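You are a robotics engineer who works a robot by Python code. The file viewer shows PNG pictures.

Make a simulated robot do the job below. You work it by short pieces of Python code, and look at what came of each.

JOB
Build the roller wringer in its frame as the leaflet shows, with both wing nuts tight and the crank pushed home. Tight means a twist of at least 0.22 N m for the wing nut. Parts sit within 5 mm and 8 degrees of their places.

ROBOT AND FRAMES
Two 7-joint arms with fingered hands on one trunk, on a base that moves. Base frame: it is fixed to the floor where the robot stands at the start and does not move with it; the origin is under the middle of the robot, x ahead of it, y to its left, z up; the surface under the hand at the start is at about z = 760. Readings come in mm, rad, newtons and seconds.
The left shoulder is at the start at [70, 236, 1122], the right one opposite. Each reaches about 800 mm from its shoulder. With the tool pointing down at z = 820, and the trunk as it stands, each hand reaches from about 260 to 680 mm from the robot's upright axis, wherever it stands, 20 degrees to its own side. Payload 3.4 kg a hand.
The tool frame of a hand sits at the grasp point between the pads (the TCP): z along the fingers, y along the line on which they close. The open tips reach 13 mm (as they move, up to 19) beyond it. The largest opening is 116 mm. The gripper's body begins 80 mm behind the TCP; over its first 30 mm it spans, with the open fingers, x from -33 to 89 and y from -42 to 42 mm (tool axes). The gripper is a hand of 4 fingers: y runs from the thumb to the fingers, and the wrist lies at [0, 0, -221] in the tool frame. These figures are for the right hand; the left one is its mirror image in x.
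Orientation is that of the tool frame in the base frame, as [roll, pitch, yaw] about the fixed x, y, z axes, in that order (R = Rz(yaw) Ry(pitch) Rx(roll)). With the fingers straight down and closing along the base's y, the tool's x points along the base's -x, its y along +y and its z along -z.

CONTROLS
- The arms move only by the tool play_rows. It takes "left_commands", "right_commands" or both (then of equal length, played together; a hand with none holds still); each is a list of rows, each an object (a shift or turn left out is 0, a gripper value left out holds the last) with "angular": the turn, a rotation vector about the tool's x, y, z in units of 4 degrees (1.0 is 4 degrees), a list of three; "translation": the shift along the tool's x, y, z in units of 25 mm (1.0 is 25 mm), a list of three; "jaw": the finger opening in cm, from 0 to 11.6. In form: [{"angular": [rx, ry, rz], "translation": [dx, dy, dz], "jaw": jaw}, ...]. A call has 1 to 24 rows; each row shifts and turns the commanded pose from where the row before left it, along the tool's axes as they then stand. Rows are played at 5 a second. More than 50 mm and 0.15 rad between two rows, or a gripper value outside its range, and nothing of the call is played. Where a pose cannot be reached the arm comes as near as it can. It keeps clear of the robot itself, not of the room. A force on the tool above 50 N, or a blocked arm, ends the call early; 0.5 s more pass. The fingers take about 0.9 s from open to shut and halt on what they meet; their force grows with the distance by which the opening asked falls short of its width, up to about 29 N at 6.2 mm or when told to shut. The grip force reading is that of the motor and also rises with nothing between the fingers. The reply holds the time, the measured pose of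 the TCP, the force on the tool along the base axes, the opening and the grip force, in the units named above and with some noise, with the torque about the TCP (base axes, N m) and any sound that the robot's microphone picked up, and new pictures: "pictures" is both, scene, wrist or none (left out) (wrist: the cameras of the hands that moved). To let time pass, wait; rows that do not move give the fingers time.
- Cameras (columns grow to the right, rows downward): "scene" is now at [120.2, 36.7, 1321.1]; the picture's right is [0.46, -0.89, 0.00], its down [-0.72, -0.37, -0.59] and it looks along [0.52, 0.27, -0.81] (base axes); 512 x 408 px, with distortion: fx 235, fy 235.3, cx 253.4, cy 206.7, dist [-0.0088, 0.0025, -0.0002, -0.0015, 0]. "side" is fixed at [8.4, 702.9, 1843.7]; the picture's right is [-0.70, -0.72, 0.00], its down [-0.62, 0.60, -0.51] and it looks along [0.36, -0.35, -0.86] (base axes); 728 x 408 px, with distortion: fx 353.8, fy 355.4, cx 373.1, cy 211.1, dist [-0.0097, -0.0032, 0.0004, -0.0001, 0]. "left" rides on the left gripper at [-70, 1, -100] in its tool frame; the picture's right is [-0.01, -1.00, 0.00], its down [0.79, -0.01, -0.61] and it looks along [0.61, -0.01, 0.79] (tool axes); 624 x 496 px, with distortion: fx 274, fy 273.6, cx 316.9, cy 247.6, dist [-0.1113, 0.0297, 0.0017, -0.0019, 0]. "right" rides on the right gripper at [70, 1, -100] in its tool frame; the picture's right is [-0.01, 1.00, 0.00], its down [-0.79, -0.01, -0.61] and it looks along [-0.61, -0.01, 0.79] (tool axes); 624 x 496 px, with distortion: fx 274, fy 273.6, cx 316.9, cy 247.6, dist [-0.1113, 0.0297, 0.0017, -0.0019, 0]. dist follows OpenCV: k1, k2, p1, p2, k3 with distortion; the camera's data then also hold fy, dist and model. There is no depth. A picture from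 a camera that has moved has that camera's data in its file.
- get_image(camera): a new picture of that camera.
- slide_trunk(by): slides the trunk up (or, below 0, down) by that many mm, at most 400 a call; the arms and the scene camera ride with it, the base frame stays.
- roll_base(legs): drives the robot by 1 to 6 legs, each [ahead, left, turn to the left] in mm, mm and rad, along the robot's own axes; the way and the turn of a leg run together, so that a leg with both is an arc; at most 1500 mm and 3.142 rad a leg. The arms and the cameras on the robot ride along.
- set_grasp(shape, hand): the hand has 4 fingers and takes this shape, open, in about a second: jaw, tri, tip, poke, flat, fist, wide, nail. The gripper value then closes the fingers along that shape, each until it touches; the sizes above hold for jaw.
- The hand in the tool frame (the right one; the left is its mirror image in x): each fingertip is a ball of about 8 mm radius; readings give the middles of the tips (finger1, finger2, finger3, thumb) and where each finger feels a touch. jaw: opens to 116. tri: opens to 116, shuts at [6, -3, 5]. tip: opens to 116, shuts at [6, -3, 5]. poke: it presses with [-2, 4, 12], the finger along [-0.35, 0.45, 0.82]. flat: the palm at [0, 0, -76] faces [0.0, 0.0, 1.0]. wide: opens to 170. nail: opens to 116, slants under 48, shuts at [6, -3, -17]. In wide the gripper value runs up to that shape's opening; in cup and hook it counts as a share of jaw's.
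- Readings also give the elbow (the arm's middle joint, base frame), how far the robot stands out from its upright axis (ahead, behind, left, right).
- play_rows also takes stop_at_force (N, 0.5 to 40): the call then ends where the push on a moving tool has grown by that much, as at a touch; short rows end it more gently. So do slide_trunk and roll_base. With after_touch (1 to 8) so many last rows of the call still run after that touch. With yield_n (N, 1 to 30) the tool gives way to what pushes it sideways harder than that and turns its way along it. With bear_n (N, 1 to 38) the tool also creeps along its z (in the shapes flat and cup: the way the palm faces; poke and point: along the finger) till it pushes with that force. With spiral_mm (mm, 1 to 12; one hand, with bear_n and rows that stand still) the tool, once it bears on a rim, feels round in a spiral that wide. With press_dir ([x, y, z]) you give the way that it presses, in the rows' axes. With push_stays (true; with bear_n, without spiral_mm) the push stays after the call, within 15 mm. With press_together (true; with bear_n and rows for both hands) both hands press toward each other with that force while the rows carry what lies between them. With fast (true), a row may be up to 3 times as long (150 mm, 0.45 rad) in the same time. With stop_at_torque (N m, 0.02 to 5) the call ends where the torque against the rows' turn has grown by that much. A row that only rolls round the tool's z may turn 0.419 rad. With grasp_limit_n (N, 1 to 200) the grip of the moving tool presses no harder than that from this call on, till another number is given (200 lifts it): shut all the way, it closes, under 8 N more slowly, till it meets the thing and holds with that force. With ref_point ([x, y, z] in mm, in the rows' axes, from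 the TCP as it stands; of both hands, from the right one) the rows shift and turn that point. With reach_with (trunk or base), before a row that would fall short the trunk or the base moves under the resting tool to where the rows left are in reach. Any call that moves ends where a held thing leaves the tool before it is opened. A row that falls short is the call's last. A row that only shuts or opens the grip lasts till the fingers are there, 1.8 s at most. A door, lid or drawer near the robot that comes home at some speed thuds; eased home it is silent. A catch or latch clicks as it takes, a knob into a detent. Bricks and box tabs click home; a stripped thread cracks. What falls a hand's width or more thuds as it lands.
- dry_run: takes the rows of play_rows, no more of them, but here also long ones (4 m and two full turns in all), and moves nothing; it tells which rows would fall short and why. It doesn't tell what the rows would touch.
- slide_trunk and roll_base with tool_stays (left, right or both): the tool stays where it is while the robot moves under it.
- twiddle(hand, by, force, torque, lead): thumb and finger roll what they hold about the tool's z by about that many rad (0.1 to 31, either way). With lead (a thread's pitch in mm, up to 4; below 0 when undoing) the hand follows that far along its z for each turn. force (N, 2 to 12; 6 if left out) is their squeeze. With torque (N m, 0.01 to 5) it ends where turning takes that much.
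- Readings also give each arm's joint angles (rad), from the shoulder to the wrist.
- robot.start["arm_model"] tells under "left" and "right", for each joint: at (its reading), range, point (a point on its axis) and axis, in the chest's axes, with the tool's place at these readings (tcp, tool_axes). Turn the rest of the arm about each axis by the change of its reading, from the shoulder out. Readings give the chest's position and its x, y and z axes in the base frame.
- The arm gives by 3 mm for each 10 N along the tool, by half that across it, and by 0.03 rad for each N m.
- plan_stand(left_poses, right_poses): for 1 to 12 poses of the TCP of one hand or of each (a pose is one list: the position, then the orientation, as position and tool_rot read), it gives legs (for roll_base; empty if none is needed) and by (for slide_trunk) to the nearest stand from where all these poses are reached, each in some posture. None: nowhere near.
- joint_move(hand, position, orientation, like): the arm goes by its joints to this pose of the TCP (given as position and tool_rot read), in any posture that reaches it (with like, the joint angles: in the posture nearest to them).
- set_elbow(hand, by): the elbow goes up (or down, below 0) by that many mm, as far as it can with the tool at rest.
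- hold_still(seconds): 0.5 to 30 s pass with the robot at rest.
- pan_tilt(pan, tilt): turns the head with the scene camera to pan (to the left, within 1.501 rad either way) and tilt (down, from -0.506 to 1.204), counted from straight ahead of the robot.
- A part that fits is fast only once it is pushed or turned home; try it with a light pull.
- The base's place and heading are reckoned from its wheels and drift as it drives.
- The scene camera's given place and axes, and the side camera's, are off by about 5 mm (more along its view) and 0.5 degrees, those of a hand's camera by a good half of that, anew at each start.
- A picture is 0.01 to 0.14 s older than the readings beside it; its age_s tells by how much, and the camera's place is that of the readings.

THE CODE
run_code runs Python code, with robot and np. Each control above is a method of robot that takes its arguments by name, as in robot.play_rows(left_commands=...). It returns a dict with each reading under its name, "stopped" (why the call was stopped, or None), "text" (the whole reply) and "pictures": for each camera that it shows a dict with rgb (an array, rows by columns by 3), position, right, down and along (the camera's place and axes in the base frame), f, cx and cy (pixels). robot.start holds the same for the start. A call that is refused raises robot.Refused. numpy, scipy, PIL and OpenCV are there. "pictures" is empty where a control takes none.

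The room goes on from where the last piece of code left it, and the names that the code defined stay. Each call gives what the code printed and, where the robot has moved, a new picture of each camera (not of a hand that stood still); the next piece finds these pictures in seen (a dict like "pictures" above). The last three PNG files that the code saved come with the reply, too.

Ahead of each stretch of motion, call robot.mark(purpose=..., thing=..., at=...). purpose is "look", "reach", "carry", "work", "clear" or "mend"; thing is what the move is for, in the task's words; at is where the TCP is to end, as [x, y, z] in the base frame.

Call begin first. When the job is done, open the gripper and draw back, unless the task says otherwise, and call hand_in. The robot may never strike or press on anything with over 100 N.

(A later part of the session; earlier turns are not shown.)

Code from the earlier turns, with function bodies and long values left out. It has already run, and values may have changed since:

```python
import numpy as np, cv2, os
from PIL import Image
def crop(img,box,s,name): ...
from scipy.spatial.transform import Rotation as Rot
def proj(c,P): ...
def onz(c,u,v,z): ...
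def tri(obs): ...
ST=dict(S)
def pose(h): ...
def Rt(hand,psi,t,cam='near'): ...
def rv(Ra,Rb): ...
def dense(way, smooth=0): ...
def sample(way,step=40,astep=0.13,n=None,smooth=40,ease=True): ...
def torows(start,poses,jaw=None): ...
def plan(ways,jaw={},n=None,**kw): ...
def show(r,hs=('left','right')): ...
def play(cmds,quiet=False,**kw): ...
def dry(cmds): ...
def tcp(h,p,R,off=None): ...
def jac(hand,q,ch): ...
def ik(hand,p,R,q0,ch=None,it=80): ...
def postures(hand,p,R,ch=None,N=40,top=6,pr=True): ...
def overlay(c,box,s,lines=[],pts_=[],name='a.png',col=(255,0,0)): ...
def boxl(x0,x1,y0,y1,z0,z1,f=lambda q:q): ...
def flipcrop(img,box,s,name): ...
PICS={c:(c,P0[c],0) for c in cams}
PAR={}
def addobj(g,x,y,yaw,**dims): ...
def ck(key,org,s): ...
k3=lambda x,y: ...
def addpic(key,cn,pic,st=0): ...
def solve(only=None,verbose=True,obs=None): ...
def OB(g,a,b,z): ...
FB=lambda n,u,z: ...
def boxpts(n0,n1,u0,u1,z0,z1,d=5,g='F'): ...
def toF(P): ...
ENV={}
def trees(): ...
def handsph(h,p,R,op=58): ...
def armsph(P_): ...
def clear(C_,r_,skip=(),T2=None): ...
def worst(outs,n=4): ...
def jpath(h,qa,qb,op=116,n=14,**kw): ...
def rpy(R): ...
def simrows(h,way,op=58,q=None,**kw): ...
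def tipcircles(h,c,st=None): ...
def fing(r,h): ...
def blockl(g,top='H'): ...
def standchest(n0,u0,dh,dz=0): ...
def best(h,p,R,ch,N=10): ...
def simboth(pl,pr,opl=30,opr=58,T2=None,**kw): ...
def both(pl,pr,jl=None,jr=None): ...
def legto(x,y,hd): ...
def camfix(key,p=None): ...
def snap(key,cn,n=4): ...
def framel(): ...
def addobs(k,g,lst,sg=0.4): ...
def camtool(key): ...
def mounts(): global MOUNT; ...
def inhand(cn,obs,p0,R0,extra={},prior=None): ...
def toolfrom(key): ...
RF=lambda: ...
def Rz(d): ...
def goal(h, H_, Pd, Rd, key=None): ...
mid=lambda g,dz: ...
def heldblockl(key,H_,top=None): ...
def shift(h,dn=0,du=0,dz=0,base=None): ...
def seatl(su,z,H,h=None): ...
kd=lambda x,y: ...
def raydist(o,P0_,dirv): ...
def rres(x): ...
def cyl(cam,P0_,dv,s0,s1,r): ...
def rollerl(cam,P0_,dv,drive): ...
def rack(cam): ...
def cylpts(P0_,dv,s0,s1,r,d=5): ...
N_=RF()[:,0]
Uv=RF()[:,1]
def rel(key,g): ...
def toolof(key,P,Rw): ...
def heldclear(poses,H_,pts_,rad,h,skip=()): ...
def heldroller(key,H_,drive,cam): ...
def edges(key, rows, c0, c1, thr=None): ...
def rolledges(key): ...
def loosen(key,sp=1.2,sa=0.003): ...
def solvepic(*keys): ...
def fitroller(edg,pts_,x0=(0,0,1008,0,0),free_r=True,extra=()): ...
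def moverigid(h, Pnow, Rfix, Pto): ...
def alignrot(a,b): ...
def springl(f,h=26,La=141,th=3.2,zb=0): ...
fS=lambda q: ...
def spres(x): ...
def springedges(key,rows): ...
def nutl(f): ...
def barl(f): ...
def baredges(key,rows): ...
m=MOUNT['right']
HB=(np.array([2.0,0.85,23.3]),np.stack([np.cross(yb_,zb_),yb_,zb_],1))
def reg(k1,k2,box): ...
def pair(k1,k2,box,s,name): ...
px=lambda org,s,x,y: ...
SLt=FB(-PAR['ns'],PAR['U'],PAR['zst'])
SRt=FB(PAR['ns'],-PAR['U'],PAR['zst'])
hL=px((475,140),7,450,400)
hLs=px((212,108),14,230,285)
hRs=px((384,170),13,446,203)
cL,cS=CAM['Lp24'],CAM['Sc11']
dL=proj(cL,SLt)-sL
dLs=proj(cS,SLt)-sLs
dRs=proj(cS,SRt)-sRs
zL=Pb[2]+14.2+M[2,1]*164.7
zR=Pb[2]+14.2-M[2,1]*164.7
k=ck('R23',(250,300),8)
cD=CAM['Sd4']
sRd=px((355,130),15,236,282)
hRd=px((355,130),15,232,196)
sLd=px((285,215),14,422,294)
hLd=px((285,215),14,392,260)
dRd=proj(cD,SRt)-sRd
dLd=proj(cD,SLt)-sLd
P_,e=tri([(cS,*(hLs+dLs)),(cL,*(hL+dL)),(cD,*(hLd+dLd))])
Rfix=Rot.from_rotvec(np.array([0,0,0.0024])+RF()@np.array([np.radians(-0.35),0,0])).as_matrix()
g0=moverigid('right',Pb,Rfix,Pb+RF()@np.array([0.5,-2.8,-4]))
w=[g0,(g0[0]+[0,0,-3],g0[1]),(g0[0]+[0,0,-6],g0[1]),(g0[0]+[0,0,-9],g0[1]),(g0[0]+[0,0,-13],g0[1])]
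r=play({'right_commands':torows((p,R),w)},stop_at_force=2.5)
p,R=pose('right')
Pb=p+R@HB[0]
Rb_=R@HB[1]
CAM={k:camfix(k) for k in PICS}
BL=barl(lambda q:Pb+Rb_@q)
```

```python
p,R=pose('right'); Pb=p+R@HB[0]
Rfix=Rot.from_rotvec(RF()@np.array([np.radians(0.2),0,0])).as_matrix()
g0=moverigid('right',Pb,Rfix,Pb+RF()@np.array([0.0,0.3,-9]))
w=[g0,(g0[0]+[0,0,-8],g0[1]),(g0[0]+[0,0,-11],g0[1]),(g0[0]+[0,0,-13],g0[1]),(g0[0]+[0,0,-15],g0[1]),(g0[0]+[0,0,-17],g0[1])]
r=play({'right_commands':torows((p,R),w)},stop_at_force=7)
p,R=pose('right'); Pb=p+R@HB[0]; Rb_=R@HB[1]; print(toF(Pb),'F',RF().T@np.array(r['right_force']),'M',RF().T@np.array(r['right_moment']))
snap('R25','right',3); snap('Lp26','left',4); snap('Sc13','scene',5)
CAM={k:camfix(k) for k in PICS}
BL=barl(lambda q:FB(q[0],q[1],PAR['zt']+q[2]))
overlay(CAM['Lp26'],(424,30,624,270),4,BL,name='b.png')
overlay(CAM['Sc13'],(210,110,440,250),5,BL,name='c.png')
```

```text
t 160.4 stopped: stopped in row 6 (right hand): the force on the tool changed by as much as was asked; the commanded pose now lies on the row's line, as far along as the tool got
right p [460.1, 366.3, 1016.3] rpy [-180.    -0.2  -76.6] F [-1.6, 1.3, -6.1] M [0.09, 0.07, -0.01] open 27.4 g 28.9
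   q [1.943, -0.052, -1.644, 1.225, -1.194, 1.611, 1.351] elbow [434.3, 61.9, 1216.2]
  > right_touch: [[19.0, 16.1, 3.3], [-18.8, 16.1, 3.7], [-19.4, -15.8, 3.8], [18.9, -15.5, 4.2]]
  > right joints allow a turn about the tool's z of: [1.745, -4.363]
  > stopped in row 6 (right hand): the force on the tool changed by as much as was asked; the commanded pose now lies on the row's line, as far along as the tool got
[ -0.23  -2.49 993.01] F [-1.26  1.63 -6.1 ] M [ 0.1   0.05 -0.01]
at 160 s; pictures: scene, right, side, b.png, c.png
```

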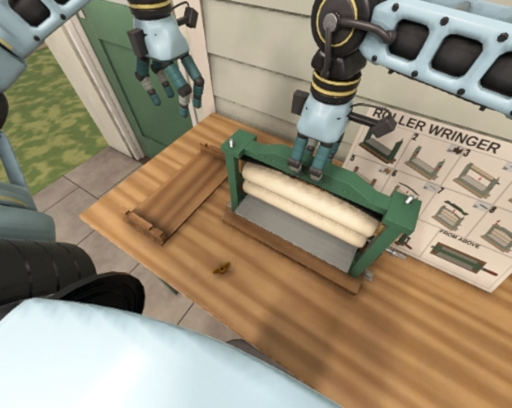

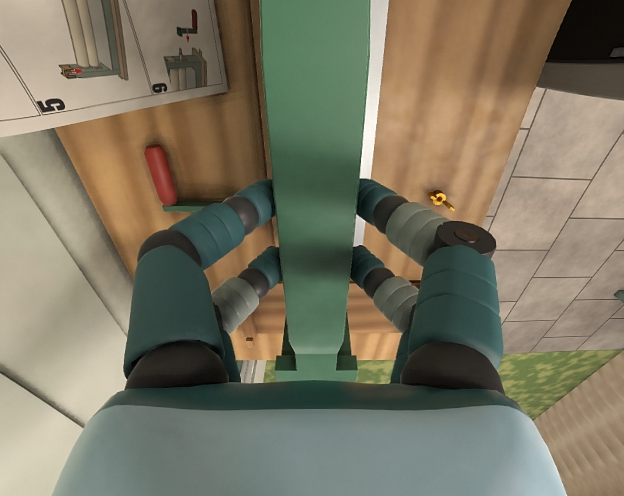

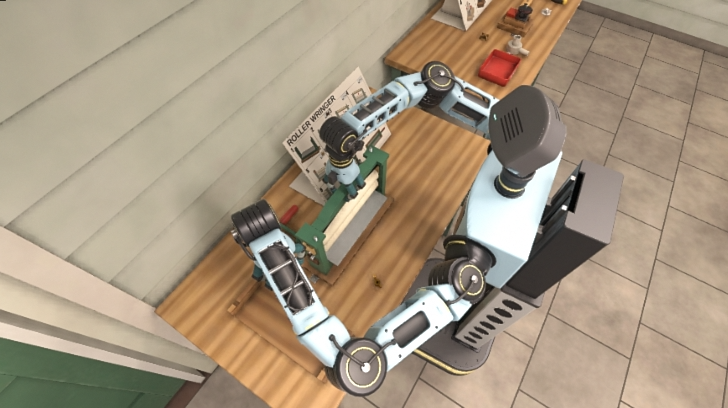

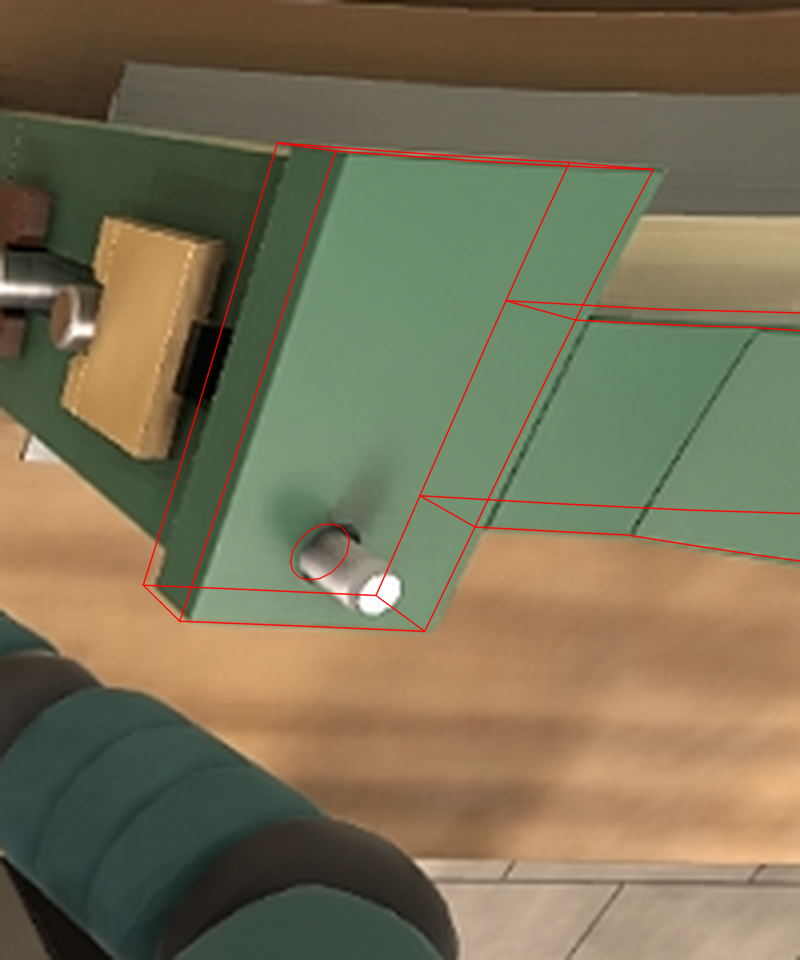

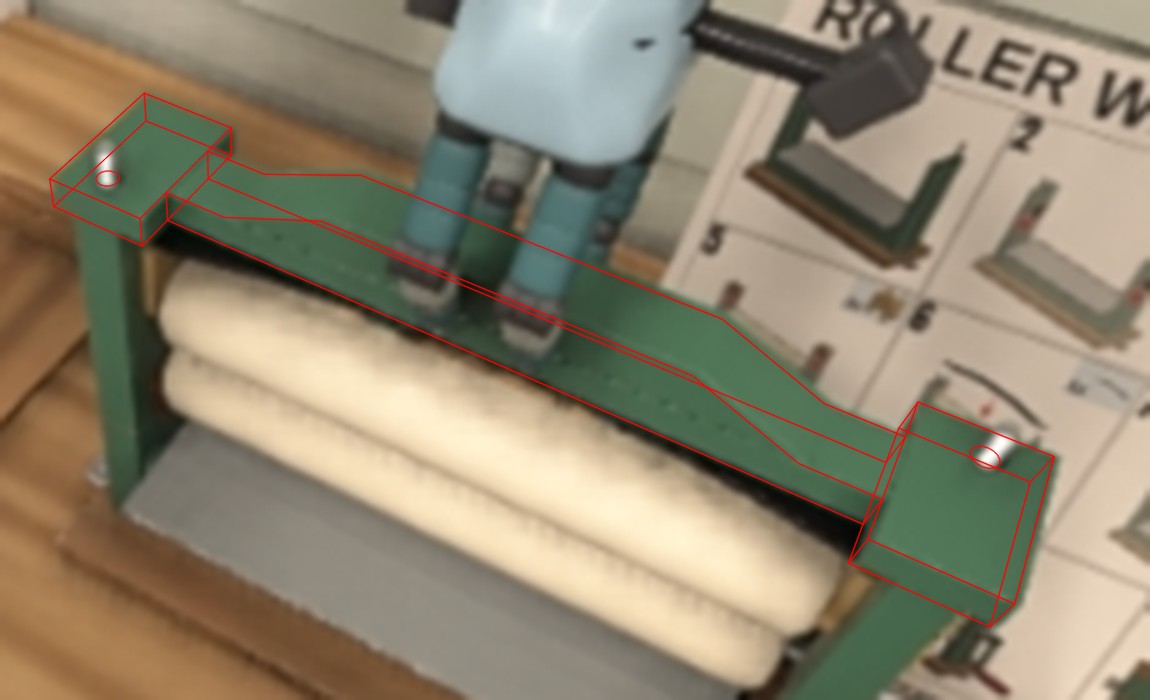

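```python
res={}
for g in('NL','NR'):
    P_=OB(g,0,0,772); L=[]
    for k_,c_ in CAM.items():
        d=P_-c_['position']
        if d@c_['along']<30: continue
        uv=proj(c_,P_).ravel(); h_,w_=c_['rgb'].shape[:2]
        if 15<uv[0]<w_-15 and 15<uv[1]<h_-15 and d@c_['along']/np.linalg.norm(d)>0.5: L.append((round(np.linalg.norm(d)),k_,uv.round()))
    L.sort(key=lambda t:t[0]); res[g]=L; print(g,[(a,b) for a,b,_ in L[:14]])
def tile(g,n,name,hw=36,lines=True):
    ims=[]
    for d,k_,uv in res[g][:n]:
        c_=CAM[k_]; hp=int(max(10,hw*c_['f']/d*1.15)); x0,y0=int(uv[0])-hp,int(uv[1])-hp
        if x0<0 or y0<0 or x0+2*hp>c_['rgb'].shape[1] or y0+2*hp>c_['rgb'].shape[0]: continue
        im=overlay(c_,(x0,y0,x0+2*hp,y0+2*hp),340/(2*hp),nutl(lambda q:OB(g,q[0],q[1],q[2]+PAR['z0'])) if lines else [],name=None)
        im=cv2.resize(im,(340,340)); cv2.putText(im,k_,(5,20),0,0.7,(255,255,255),2); ims.append(im)
    while len(ims)%4: ims.append(np.zeros((340,340,3),np.uint8))
    Image.fromarray(np.concatenate([np.concatenate(ims[i:i+4],1) for i in range(0,len(ims),4)])).save(name)
tile('NL',12,'a.png',lines=False); tile('NR',8,'b.png',lines=False); tile('NR',8,'c.png')
```

```text
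NL [(193, 'Lp16'), (224, 'Lp15'), (321, 'Lp8'), (328, 'Lp10'), (351, 'Lp7'), (355, 'Lp14'), (379, 'Lp6'), (406, 'Lp18'), (406, 'Lp19'), (407, 'Lp11'), (407, 'R20'), (413, 'Lp9'), (414, 'Lp13'), (427, 'R21')]
NR [(333, 'R18'), (335, 'R17'), (337, 'Lp2'), (360, 'R16'), (363, 'Lp1'), (387, 'R1'), (513, 'R8'), (513, 'R9'), (513, 'R10'), (513, 'R11'), (513, 'R12'), (525, 'R5'), (543, 'R14'), (543, 'R15')]
at 160 s; pictures: a.png, b.png, c.png
```

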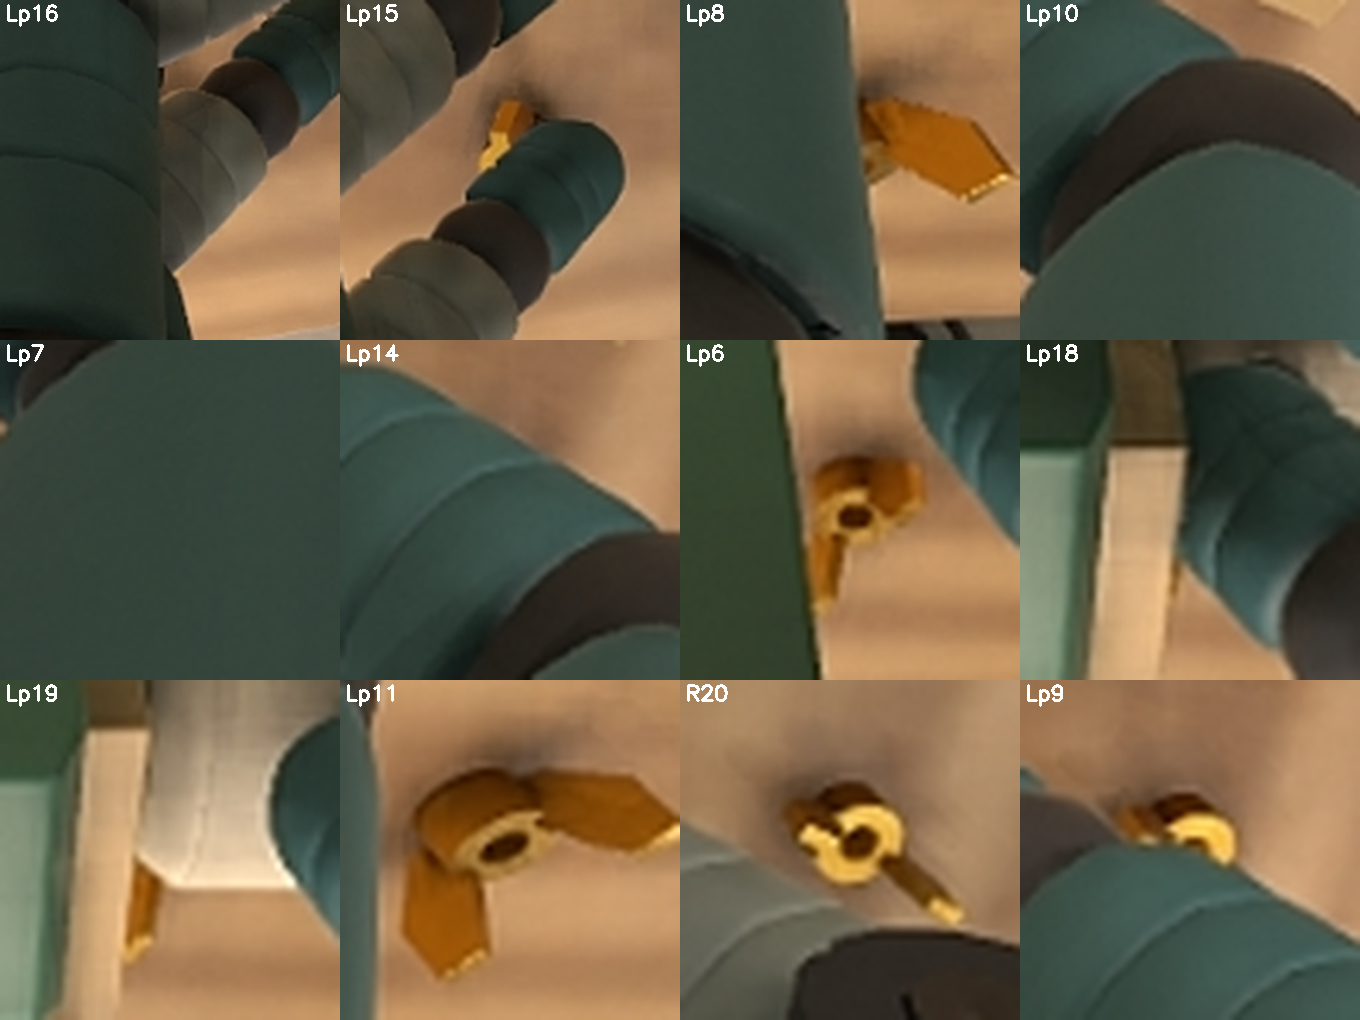

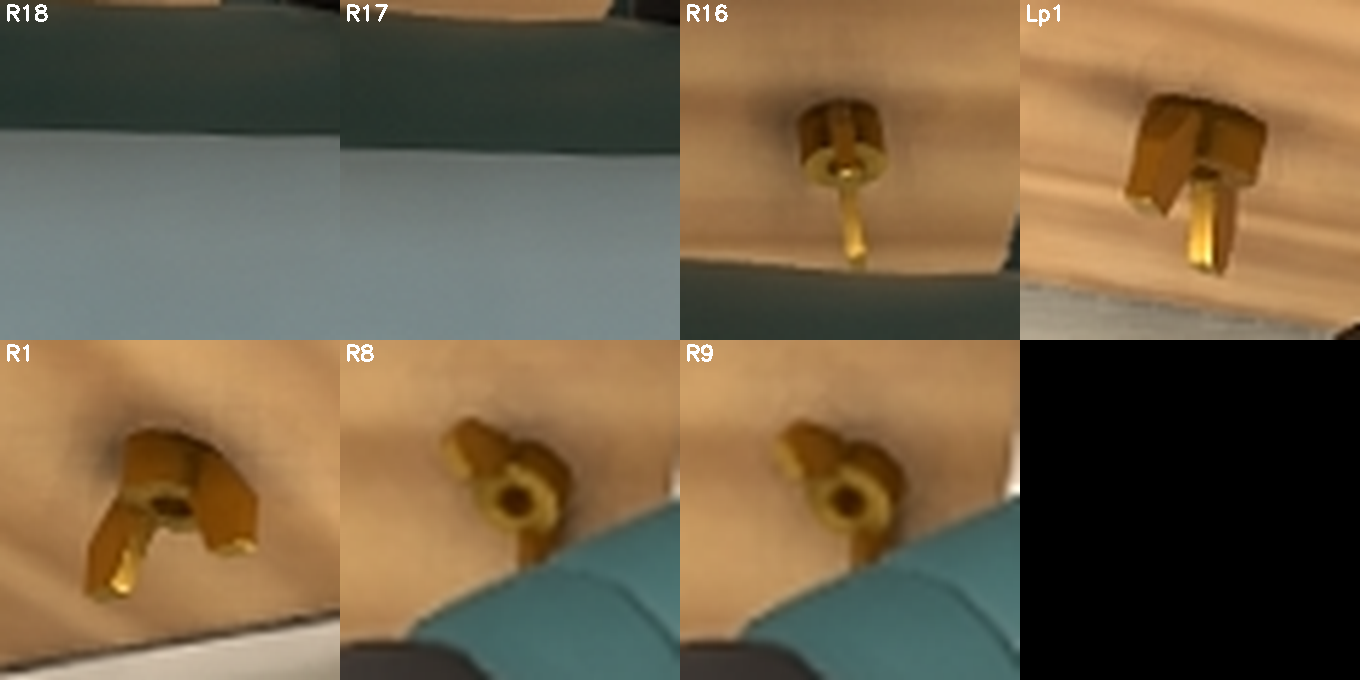

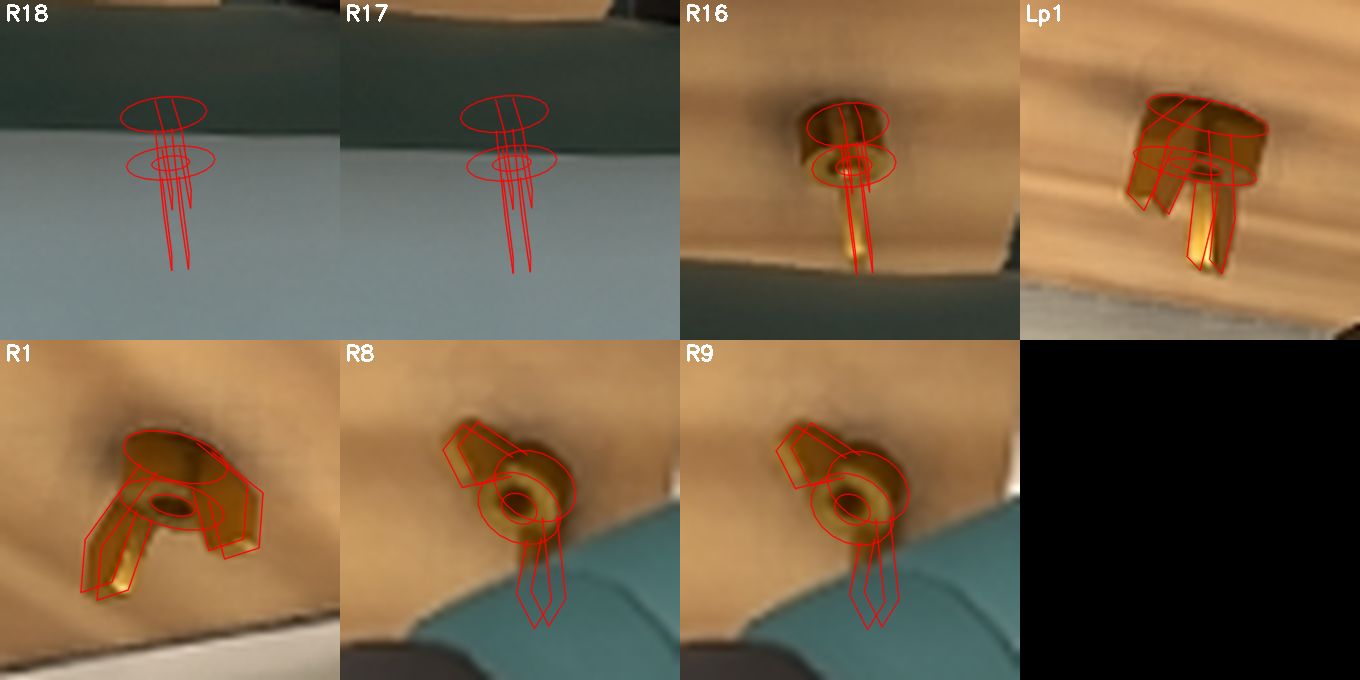

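```python
for xy in[(157,311),(385,62),(290,185),(300,150)]:
    print(toF(onz(CAM['Sd4'],*xy,760.5)))
ENV['bar']=np.r_[boxpts(-16,16,-100,100,992,1024.5),boxpts(-33.5,33.5,-184,-140,992,1005.5),boxpts(-33.5,33.5,140,184,992,1005.5),boxpts(-16,16,-140,140,992,1006)]; trees()
yR=np.degrees(PAR['NR.yaw']); yL=np.degrees(PAR['NL.yaw']); print(yR,yL)
GR=OB('NR',0,0,781.8)
p,R=pose('right')
for psi in(yR,yR+180):
    Rn=Rt('right',psi,0); Rmid=Rt('right',(103+psi)/2,0)
    way=[(p+[0,0,45],R),(FB(0,-330,1050),Rmid),(FB(110,-515,900),Rn),(GR+[0,0,38],Rn),(GR,Rn)]
    simrows('right',way,op=30,skip=('bar','spring'))
    pr=sample([(p,R)]+way,step=45,smooth=30); rr=dry({'right_commands':torows((p,R),pr)})
print(ENV['leaflet'].shape, [ (toF(x).round()) for x in (ENV['leaflet'][np.argmin(ENV['leaflet']@Uv)],ENV['leaflet'][np.argmax(ENV['leaflet']@N_)])])
```

```text
[338.64 544.24 760.5 ]
[ 368.82 -824.43  760.5 ]
[294.74 -36.55 760.5 ]
[ 368.58 -187.32  760.5 ]
23.396864979297046 -14.425098365658517
right sim: ikerr 0.000 [('table', 8), ('leaflet', 15), ('postR', 22), ('ro2', 65), ('LB', 72)] q [ 1.47  0.7  -1.91  0.67 -1.3   1.26  1.41] elbow [ 466. -137. 1087.]
18 rows; every row is in reach
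right fingertips at the last pose, as now bent (base frame): [[729.0, -80.0, 775.0], [764.0, -65.0, 775.0], [780.0, -102.0, 775.0], [746.0, -118.0, 775.0]]
right sim: ikerr 0.000 [('table', 8), ('leaflet', 15), ('postR', 22), ('ro2', 65), ('LB', 72)] q [ 1.39  0.72 -1.69  0.66 -1.47  1.32 -1.73] elbow [ 463. -140. 1076.]
19 rows; every row is in reach
right fingertips at the last pose, as now bent (base frame): [[781.0, -103.0, 776.0], [746.0, -118.0, 775.0], [730.0, -81.0, 776.0], [765.0, -66.0, 776.0]]
(3850, 3) [array([ 257., -454., 1026.]), array([ 257., -454., 1026.])]
at 160 s; pictures: scene, side
```

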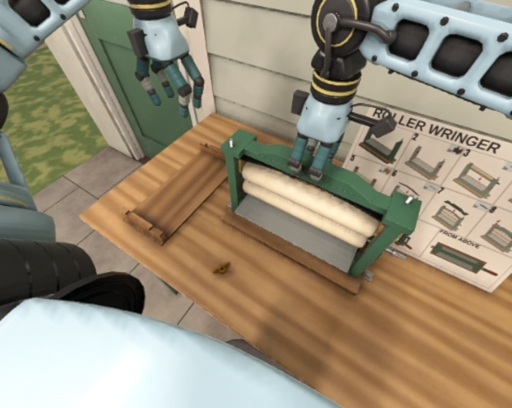

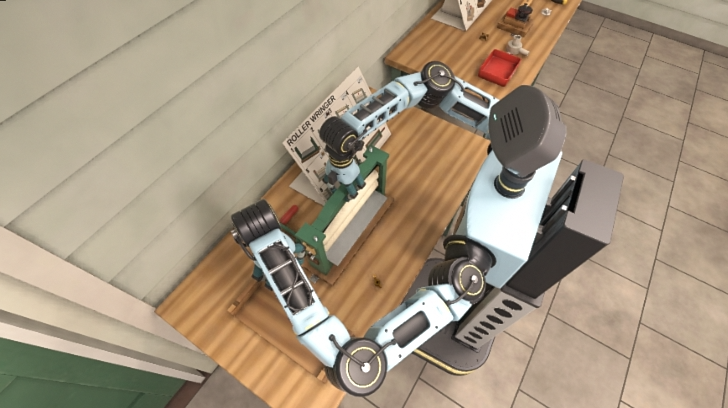

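```python
p,R=pose('right')
robot.mark(purpose='clear',thing='top bar',at=(p+[0,0,45]).round().tolist())
r=play({'right_commands':torows((p,R),[shift('right',-0.2,0.4,-2.0)])},quiet=True); print(r['right_force'])
r=robot.play_rows(right_commands=[{'jaw':5.0}]); ST.update(r)
p,R=pose('right')
Rn=Rt('right',yR+180,0)
preR=GR+RF()@np.array([-8,-12,36])
way=[(p+[0,0,50],R),(FB(-10,-300,1060),Rt('right',150,0)),(FB(95,-545,905),Rn),(preR,Rn)]
pr=sample([(p,R)]+way,step=44,smooth=30)
simboth([pose('left')]*len(pr),pr,54,36,skip=('bar','spring'))
jw=[None,None,None]+[30]*(len(pr)-3)
robot.mark(purpose='reach',thing='right wing nut',at=GR.round().tolist())
r=play({'right_commands':torows((p,R),pr,jw)})
snap('R26','right',4); snap('Lp27','left',4); snap('Sc14','scene',5)
CAM={k:camfix(k) for k in PICS}
uv=proj(CAM['R26'],OB('NR',0,0,772)).ravel().round().astype(int); print(uv)
bx=(uv[0]-50,uv[1]-50,uv[0]+50,uv[1]+50)
overlay(CAM['R26'],bx,9,nutl(lambda q:OB('NR',q[0],q[1],q[2]+PAR['z0'])),name='a.png')
crop(PICS['R26'][1]['rgb'],bx,9,'b.png')
overlay(CAM['Sc14'],(210,110,440,250),5,[],name='c.png')
```

```text
[0.1, 1.2, -2.7]
ikerr [0. 0.] arms apart 175 
 L [('postL', 83), ('LB', 107), ('ro2', 141), ('ro1', 176)] [ 2.04  1.23 -1.61  1.69  1.79 -1.96  1.99] 
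 R [('leaflet', 28), ('postR', 30), ('table', 44), ('ro2', 72)] [ 1.47  0.83 -1.69  0.81 -1.49  1.38 -1.68]
t 167.6 stopped: None
right p [751.7, -105.9, 812.3] rpy [-179.8    0.3   23.4] F [0.0, -0.5, -0.2] M [0.0, -0.05, 0.01] open 30.4 g 0.0
   q [1.44, 0.819, -1.651, 0.806, -1.508, 1.384, -1.682] elbow [456.6, -169.7, 1092.0]
  > right joints allow a turn about the tool's z of: [4.712, -1.222]
[298 182]
at 168 s; pictures: scene, right, side, a.png, b.png, c.png
```

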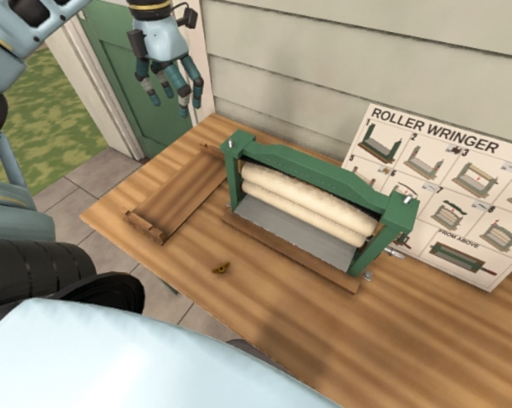

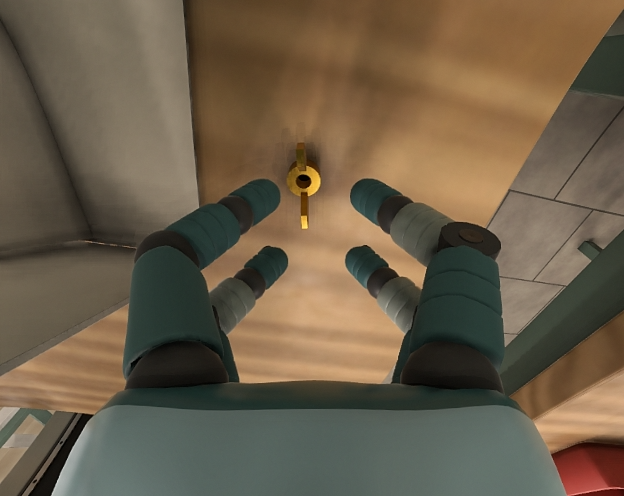

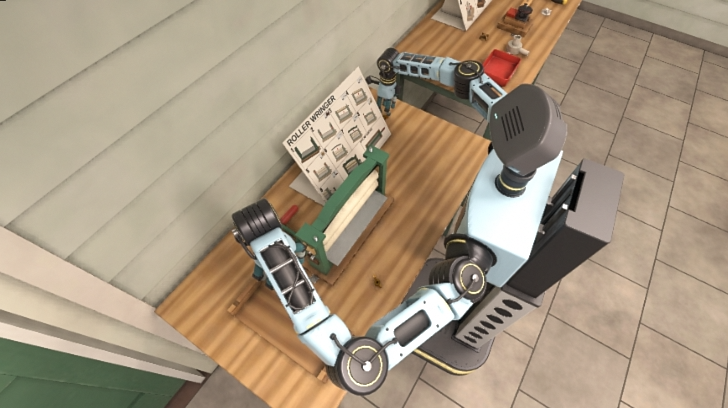

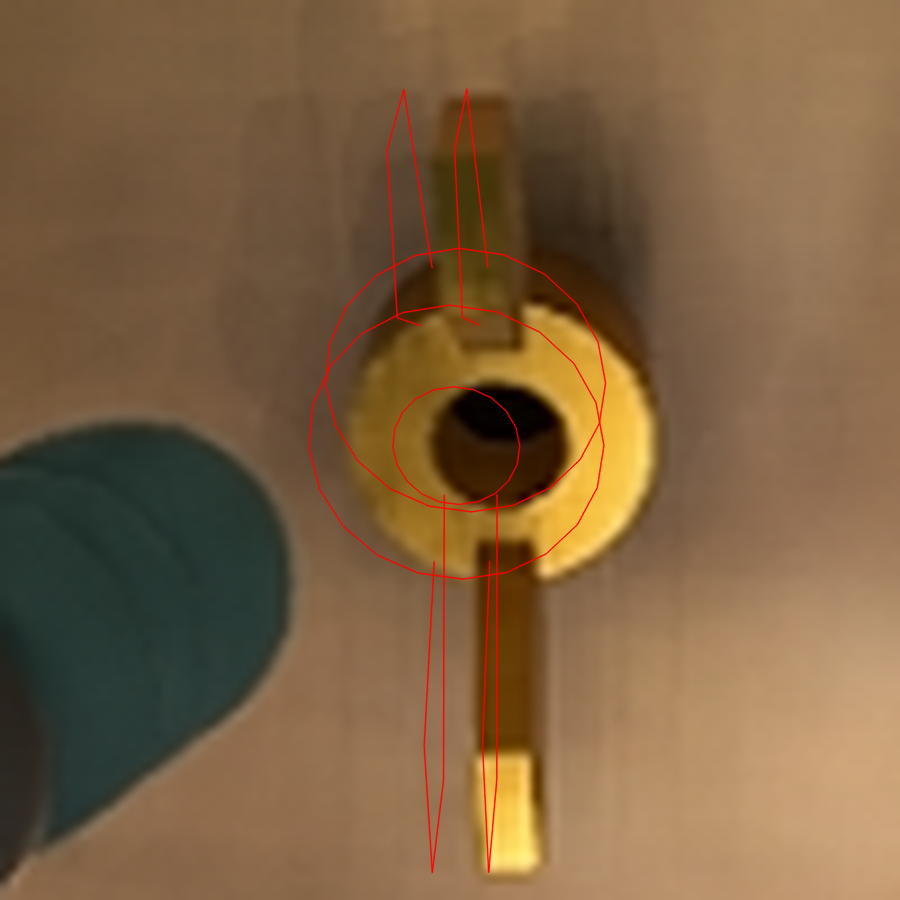

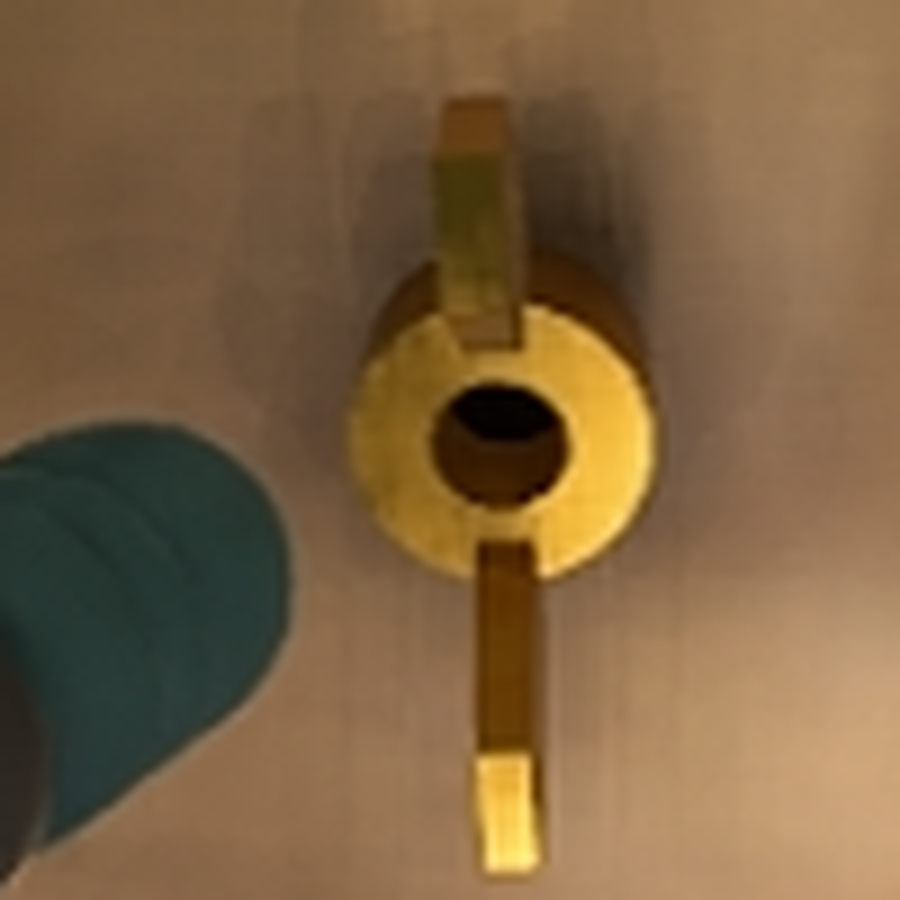

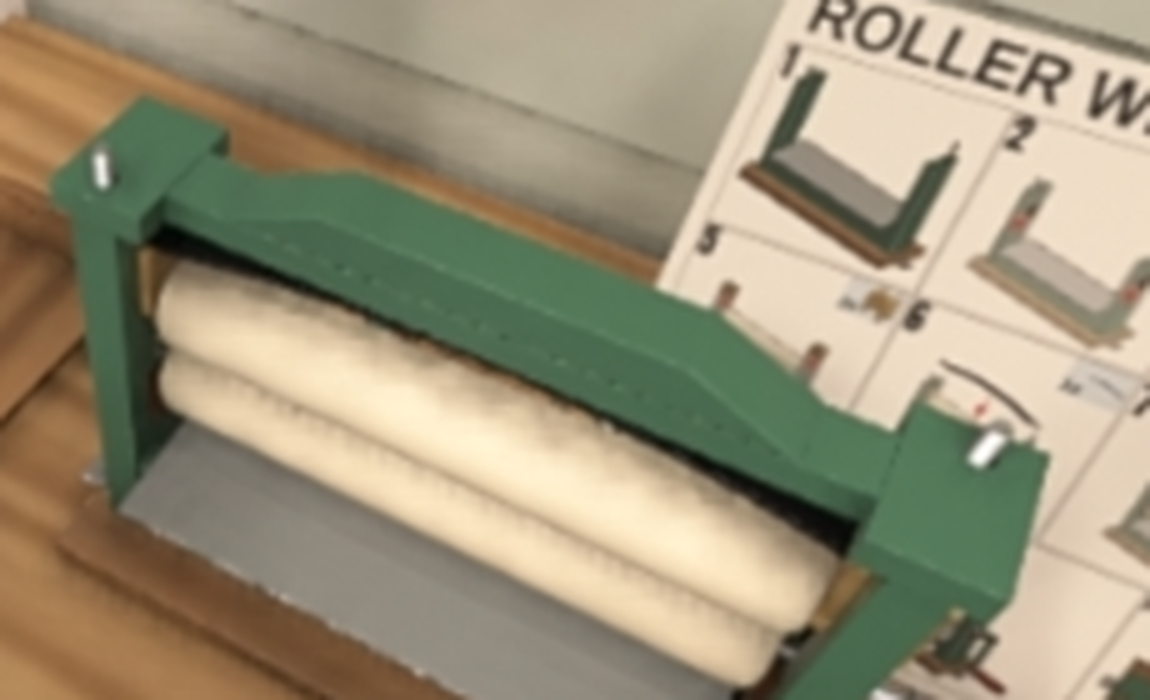

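```python
k=ck('R26',bx[:2],9)
ob=[(k(501,444),'(0,0,nh)'),(k(473,154),'(nw,0,nH)'),(k(512,872),'(-nw,0,nH)'),(k(480,315),'(nwi,0,nH)'),(k(503,753),'(-nwi,0,nH)'),(k(476,97),'(nw,0,nz)'),(k(350,441),'(0,9.5,nh)'),(k(656,441),'(0,-9.5,nh)')]
p,R=pose('right'); R0=np.diag([1.,-1,-1])
for zprior in(True,False):
    Hn=inhand('right',ob,np.array([5,-5,51.]),R0,prior=lambda x:np.r_[(x[2]-(p[2]-760.5))*(3 if zprior else 0.01),x[3]*2000,x[4]*2000])
for xy in[(350,441),(656,441),(432,444),(568,444),(478,753),(530,753)]:
    print(onz(m,*k(*xy)[1:],51.8-(10.16 if xy[1]<500 else 23.9)))
```

```text
right in hand at [ 9.13 -6.29 51.82] rot [ 0.   -0.    0.87] rms 0.44
right in hand at [ 8.76 -6.34 52.68] rot [ 0.   -0.    0.88] rms 0.43
[  9.66 -15.8   41.64]
[ 9.49  3.41 41.64]
[  9.4  -10.66  41.64]
[ 9.32 -2.12 41.64]
[-5.07 -7.71 27.9 ]
[-5.1  -4.51 27.9 ]
at 168 s; pictures: none, as the robot has not moved
```

```python
def tipl(cam,tips,r=8):
    L=[]
    for t in tips:
        t=np.array(t,float); d=t-cam['position']; D=np.linalg.norm(d); d/=D; e1=np.cross(d,[0,1,0.]); e1/=np.linalg.norm(e1); e2=np.cross(d,e1)
        rr_=r*np.sqrt(1-(r/D)**2); c0=t-d*r*r/D
        L.append([c0+rr_*(np.cos(a)*e1+np.sin(a)*e2) for a in np.linspace(0,2*np.pi,25)])
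    return L
print(ST['right_fingertips'])
mm=dict(m); mm['rgb']=PICS['R26'][1]['rgb']
overlay(mm,(235,165,400,300),7,tipl(m,[(sx*19,sy*23.2,4.3) for sx in(-1,1) for sy in(-1,1)]),name='a.png')
```

```text
[[19.9, 22.3, 4.1], [-19.2, 22.8, 5.2], [-19.0, -22.2, 3.8], [18.5, -22.8, 4.2]]
at 168 s; pictures: a.png
```

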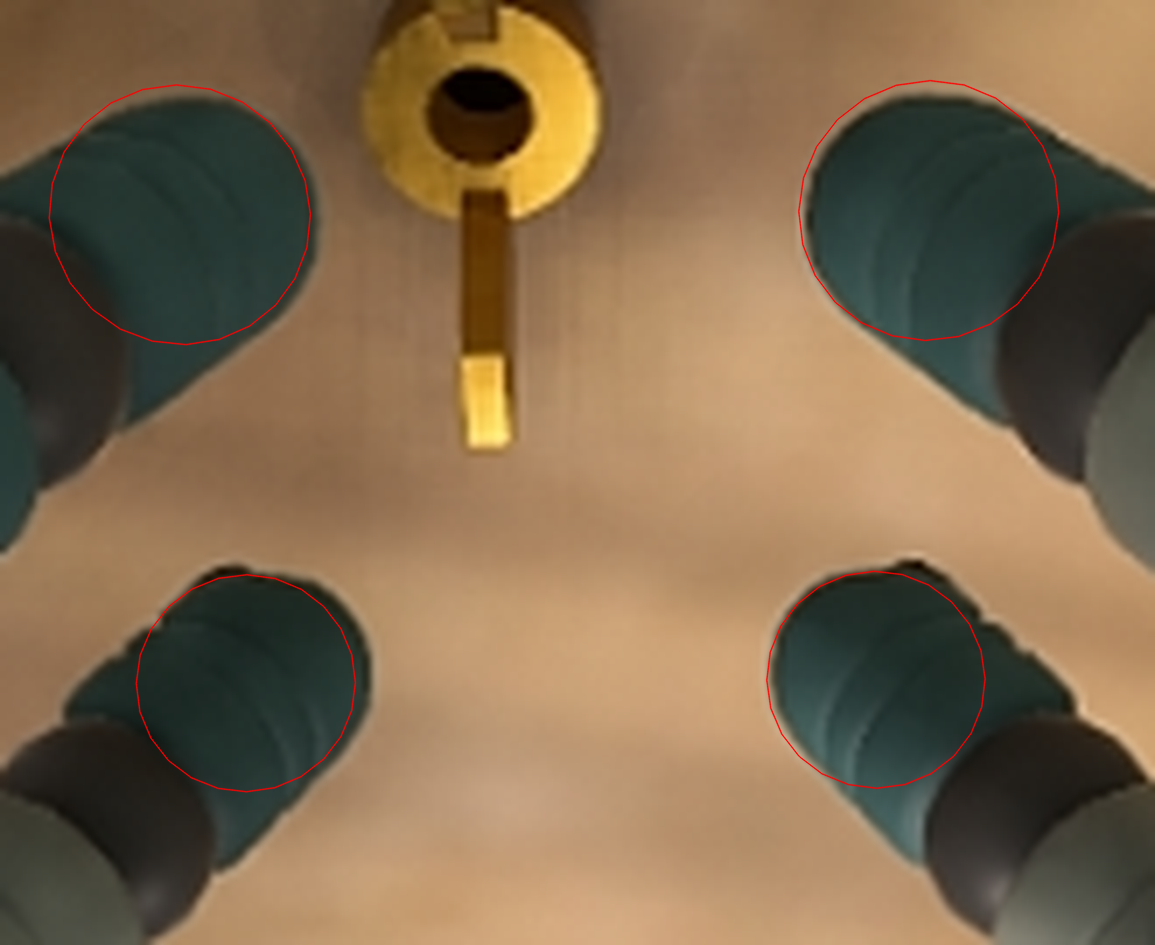

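```python
p,R=pose('right')
Rg=R@Rot.from_rotvec([0,0,np.radians(-0.87)]).as_matrix()
# stand the tool upright
Rg=Rt('right',np.degrees(np.arctan2(-Rg[1,0],-Rg[0,0])),0)
Pn=p+R@np.array([9.1,-6.3,52.0]); pg=Pn-Rg@np.array([-0.4,0.75,21.4])
w=[(pg+[0,0,20],Rg),(pg+[0,0,7],Rg),(pg,Rg)]
r=play({'right_commands':torows((p,R),w,[26,20,16])},stop_at_force=5)
snap('R27','right',3); mm['rgb']=PICS['R27'][1]['rgb']
HN=(np.array([-0.4,0.75,21.4]),np.diag([1.,-1,-1]))
overlay(mm,(265,165,365,285),8,nutl(lambda q:HN[0]+HN[1]@q),name='a.png')
```

```text
t 169.5 stopped: None
right p [755.8, -94.4, 781.1] rpy [-180.    -0.1   24.1] F [-0.1, 0.0, 0.3] M [-0.02, 0.0, 0.03] open 15.4 g 0.1
   q [1.379, 0.744, -1.648, 0.707, -1.503, 1.325, -1.723] elbow [462.5, -146.1, 1076.6]
  > right joints allow a turn about the tool's z of: [4.712, -1.222]
at 170 s; pictures: scene, right, side, a.png
```

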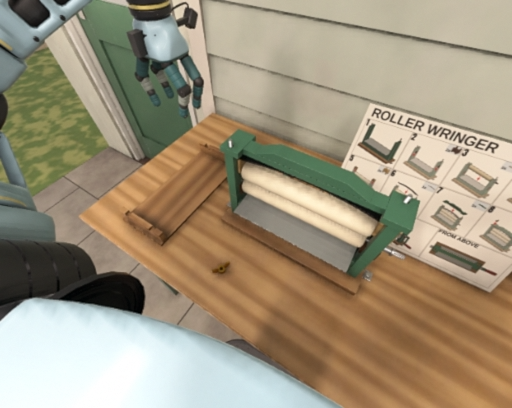

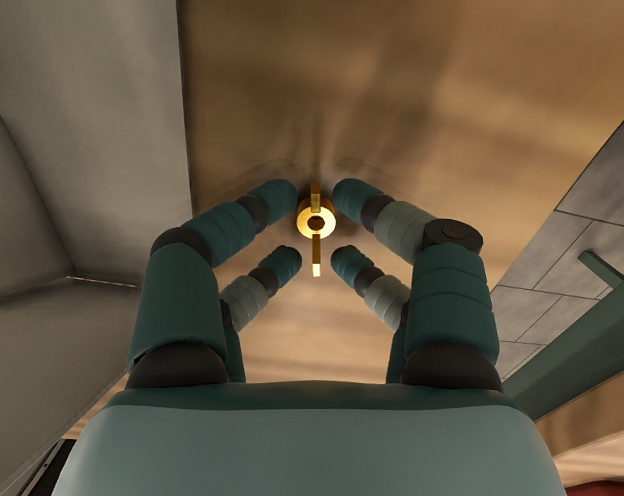

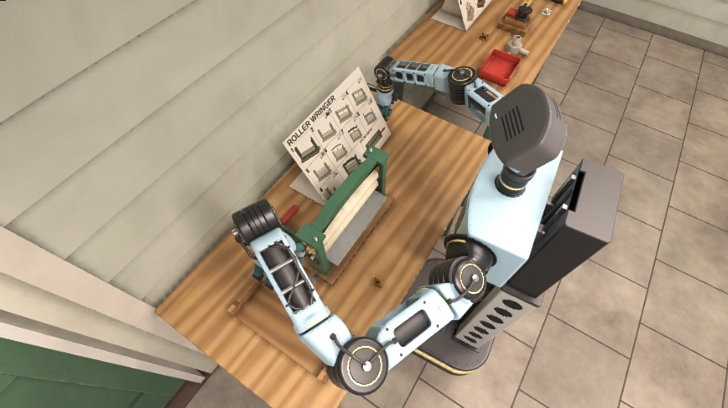

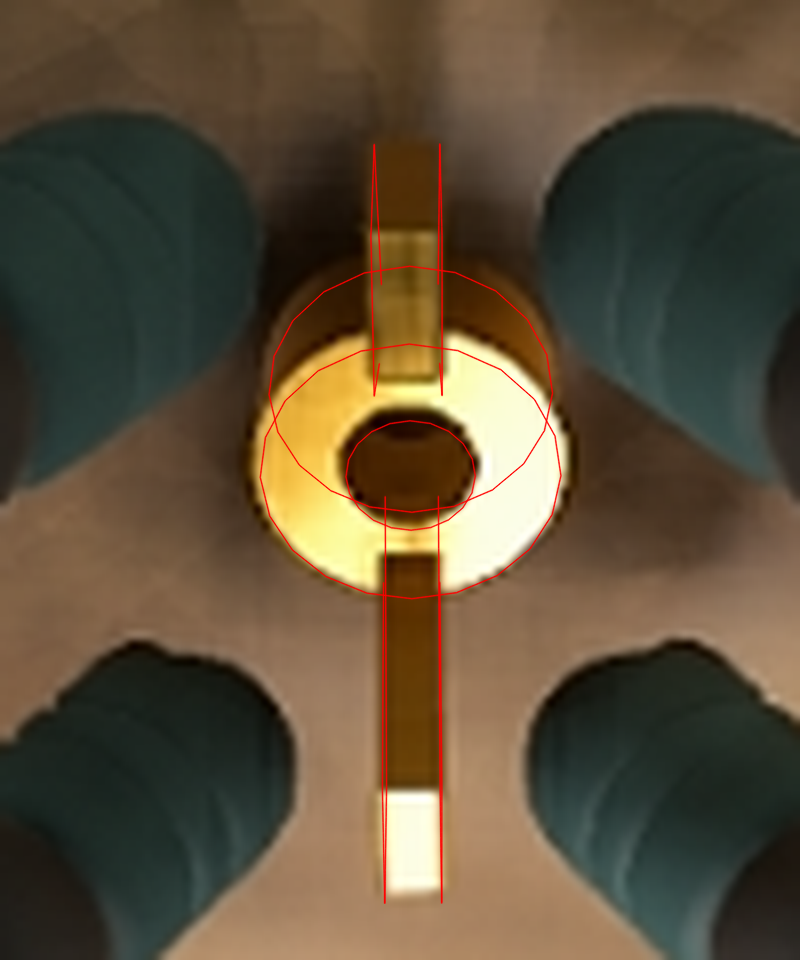

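```python
r=robot.play_rows(right_commands=[{'jaw':0}],grasp_limit_n=14); ST.update(r); show(r,['right']); print(r['right_fingertips'])
snap('R28','right',3); mm['rgb']=PICS['R28'][1]['rgb']
overlay(mm,(265,165,365,285),8,nutl(lambda q:HN[0]+HN[1]@q),name='a.png')
```

```text
t 170.9 stopped: None
right p [755.8, -94.4, 781.0] rpy [-180.    -0.1   24.1] F [0.4, -0.3, 0.2] M [-0.01, -0.02, -0.05] open 2.4 g 14.0
   q [1.379, 0.744, -1.648, 0.707, -1.503, 1.325, -1.723] elbow [462.5, -146.1, 1076.6]
  > left_mean force: [0.0, 0.21, -0.26]
  > right_mean force: [0.29, -0.15, -0.07]
  > right_touch: [[18.3, 1.6, 4.1], [-19.0, 2.6, 4.5], [-18.3, -3.0, 3.9], [18.9, -2.5, 3.9]]
  > right joints allow a turn about the tool's z of: [4.712, -1.222]
[[19.2, 6.7, 4.2], [-18.8, 6.9, 4.5], [-19.2, -7.5, 4.0], [18.8, -8.1, 3.7]]
at 171 s; pictures: scene, right, side, a.png
```

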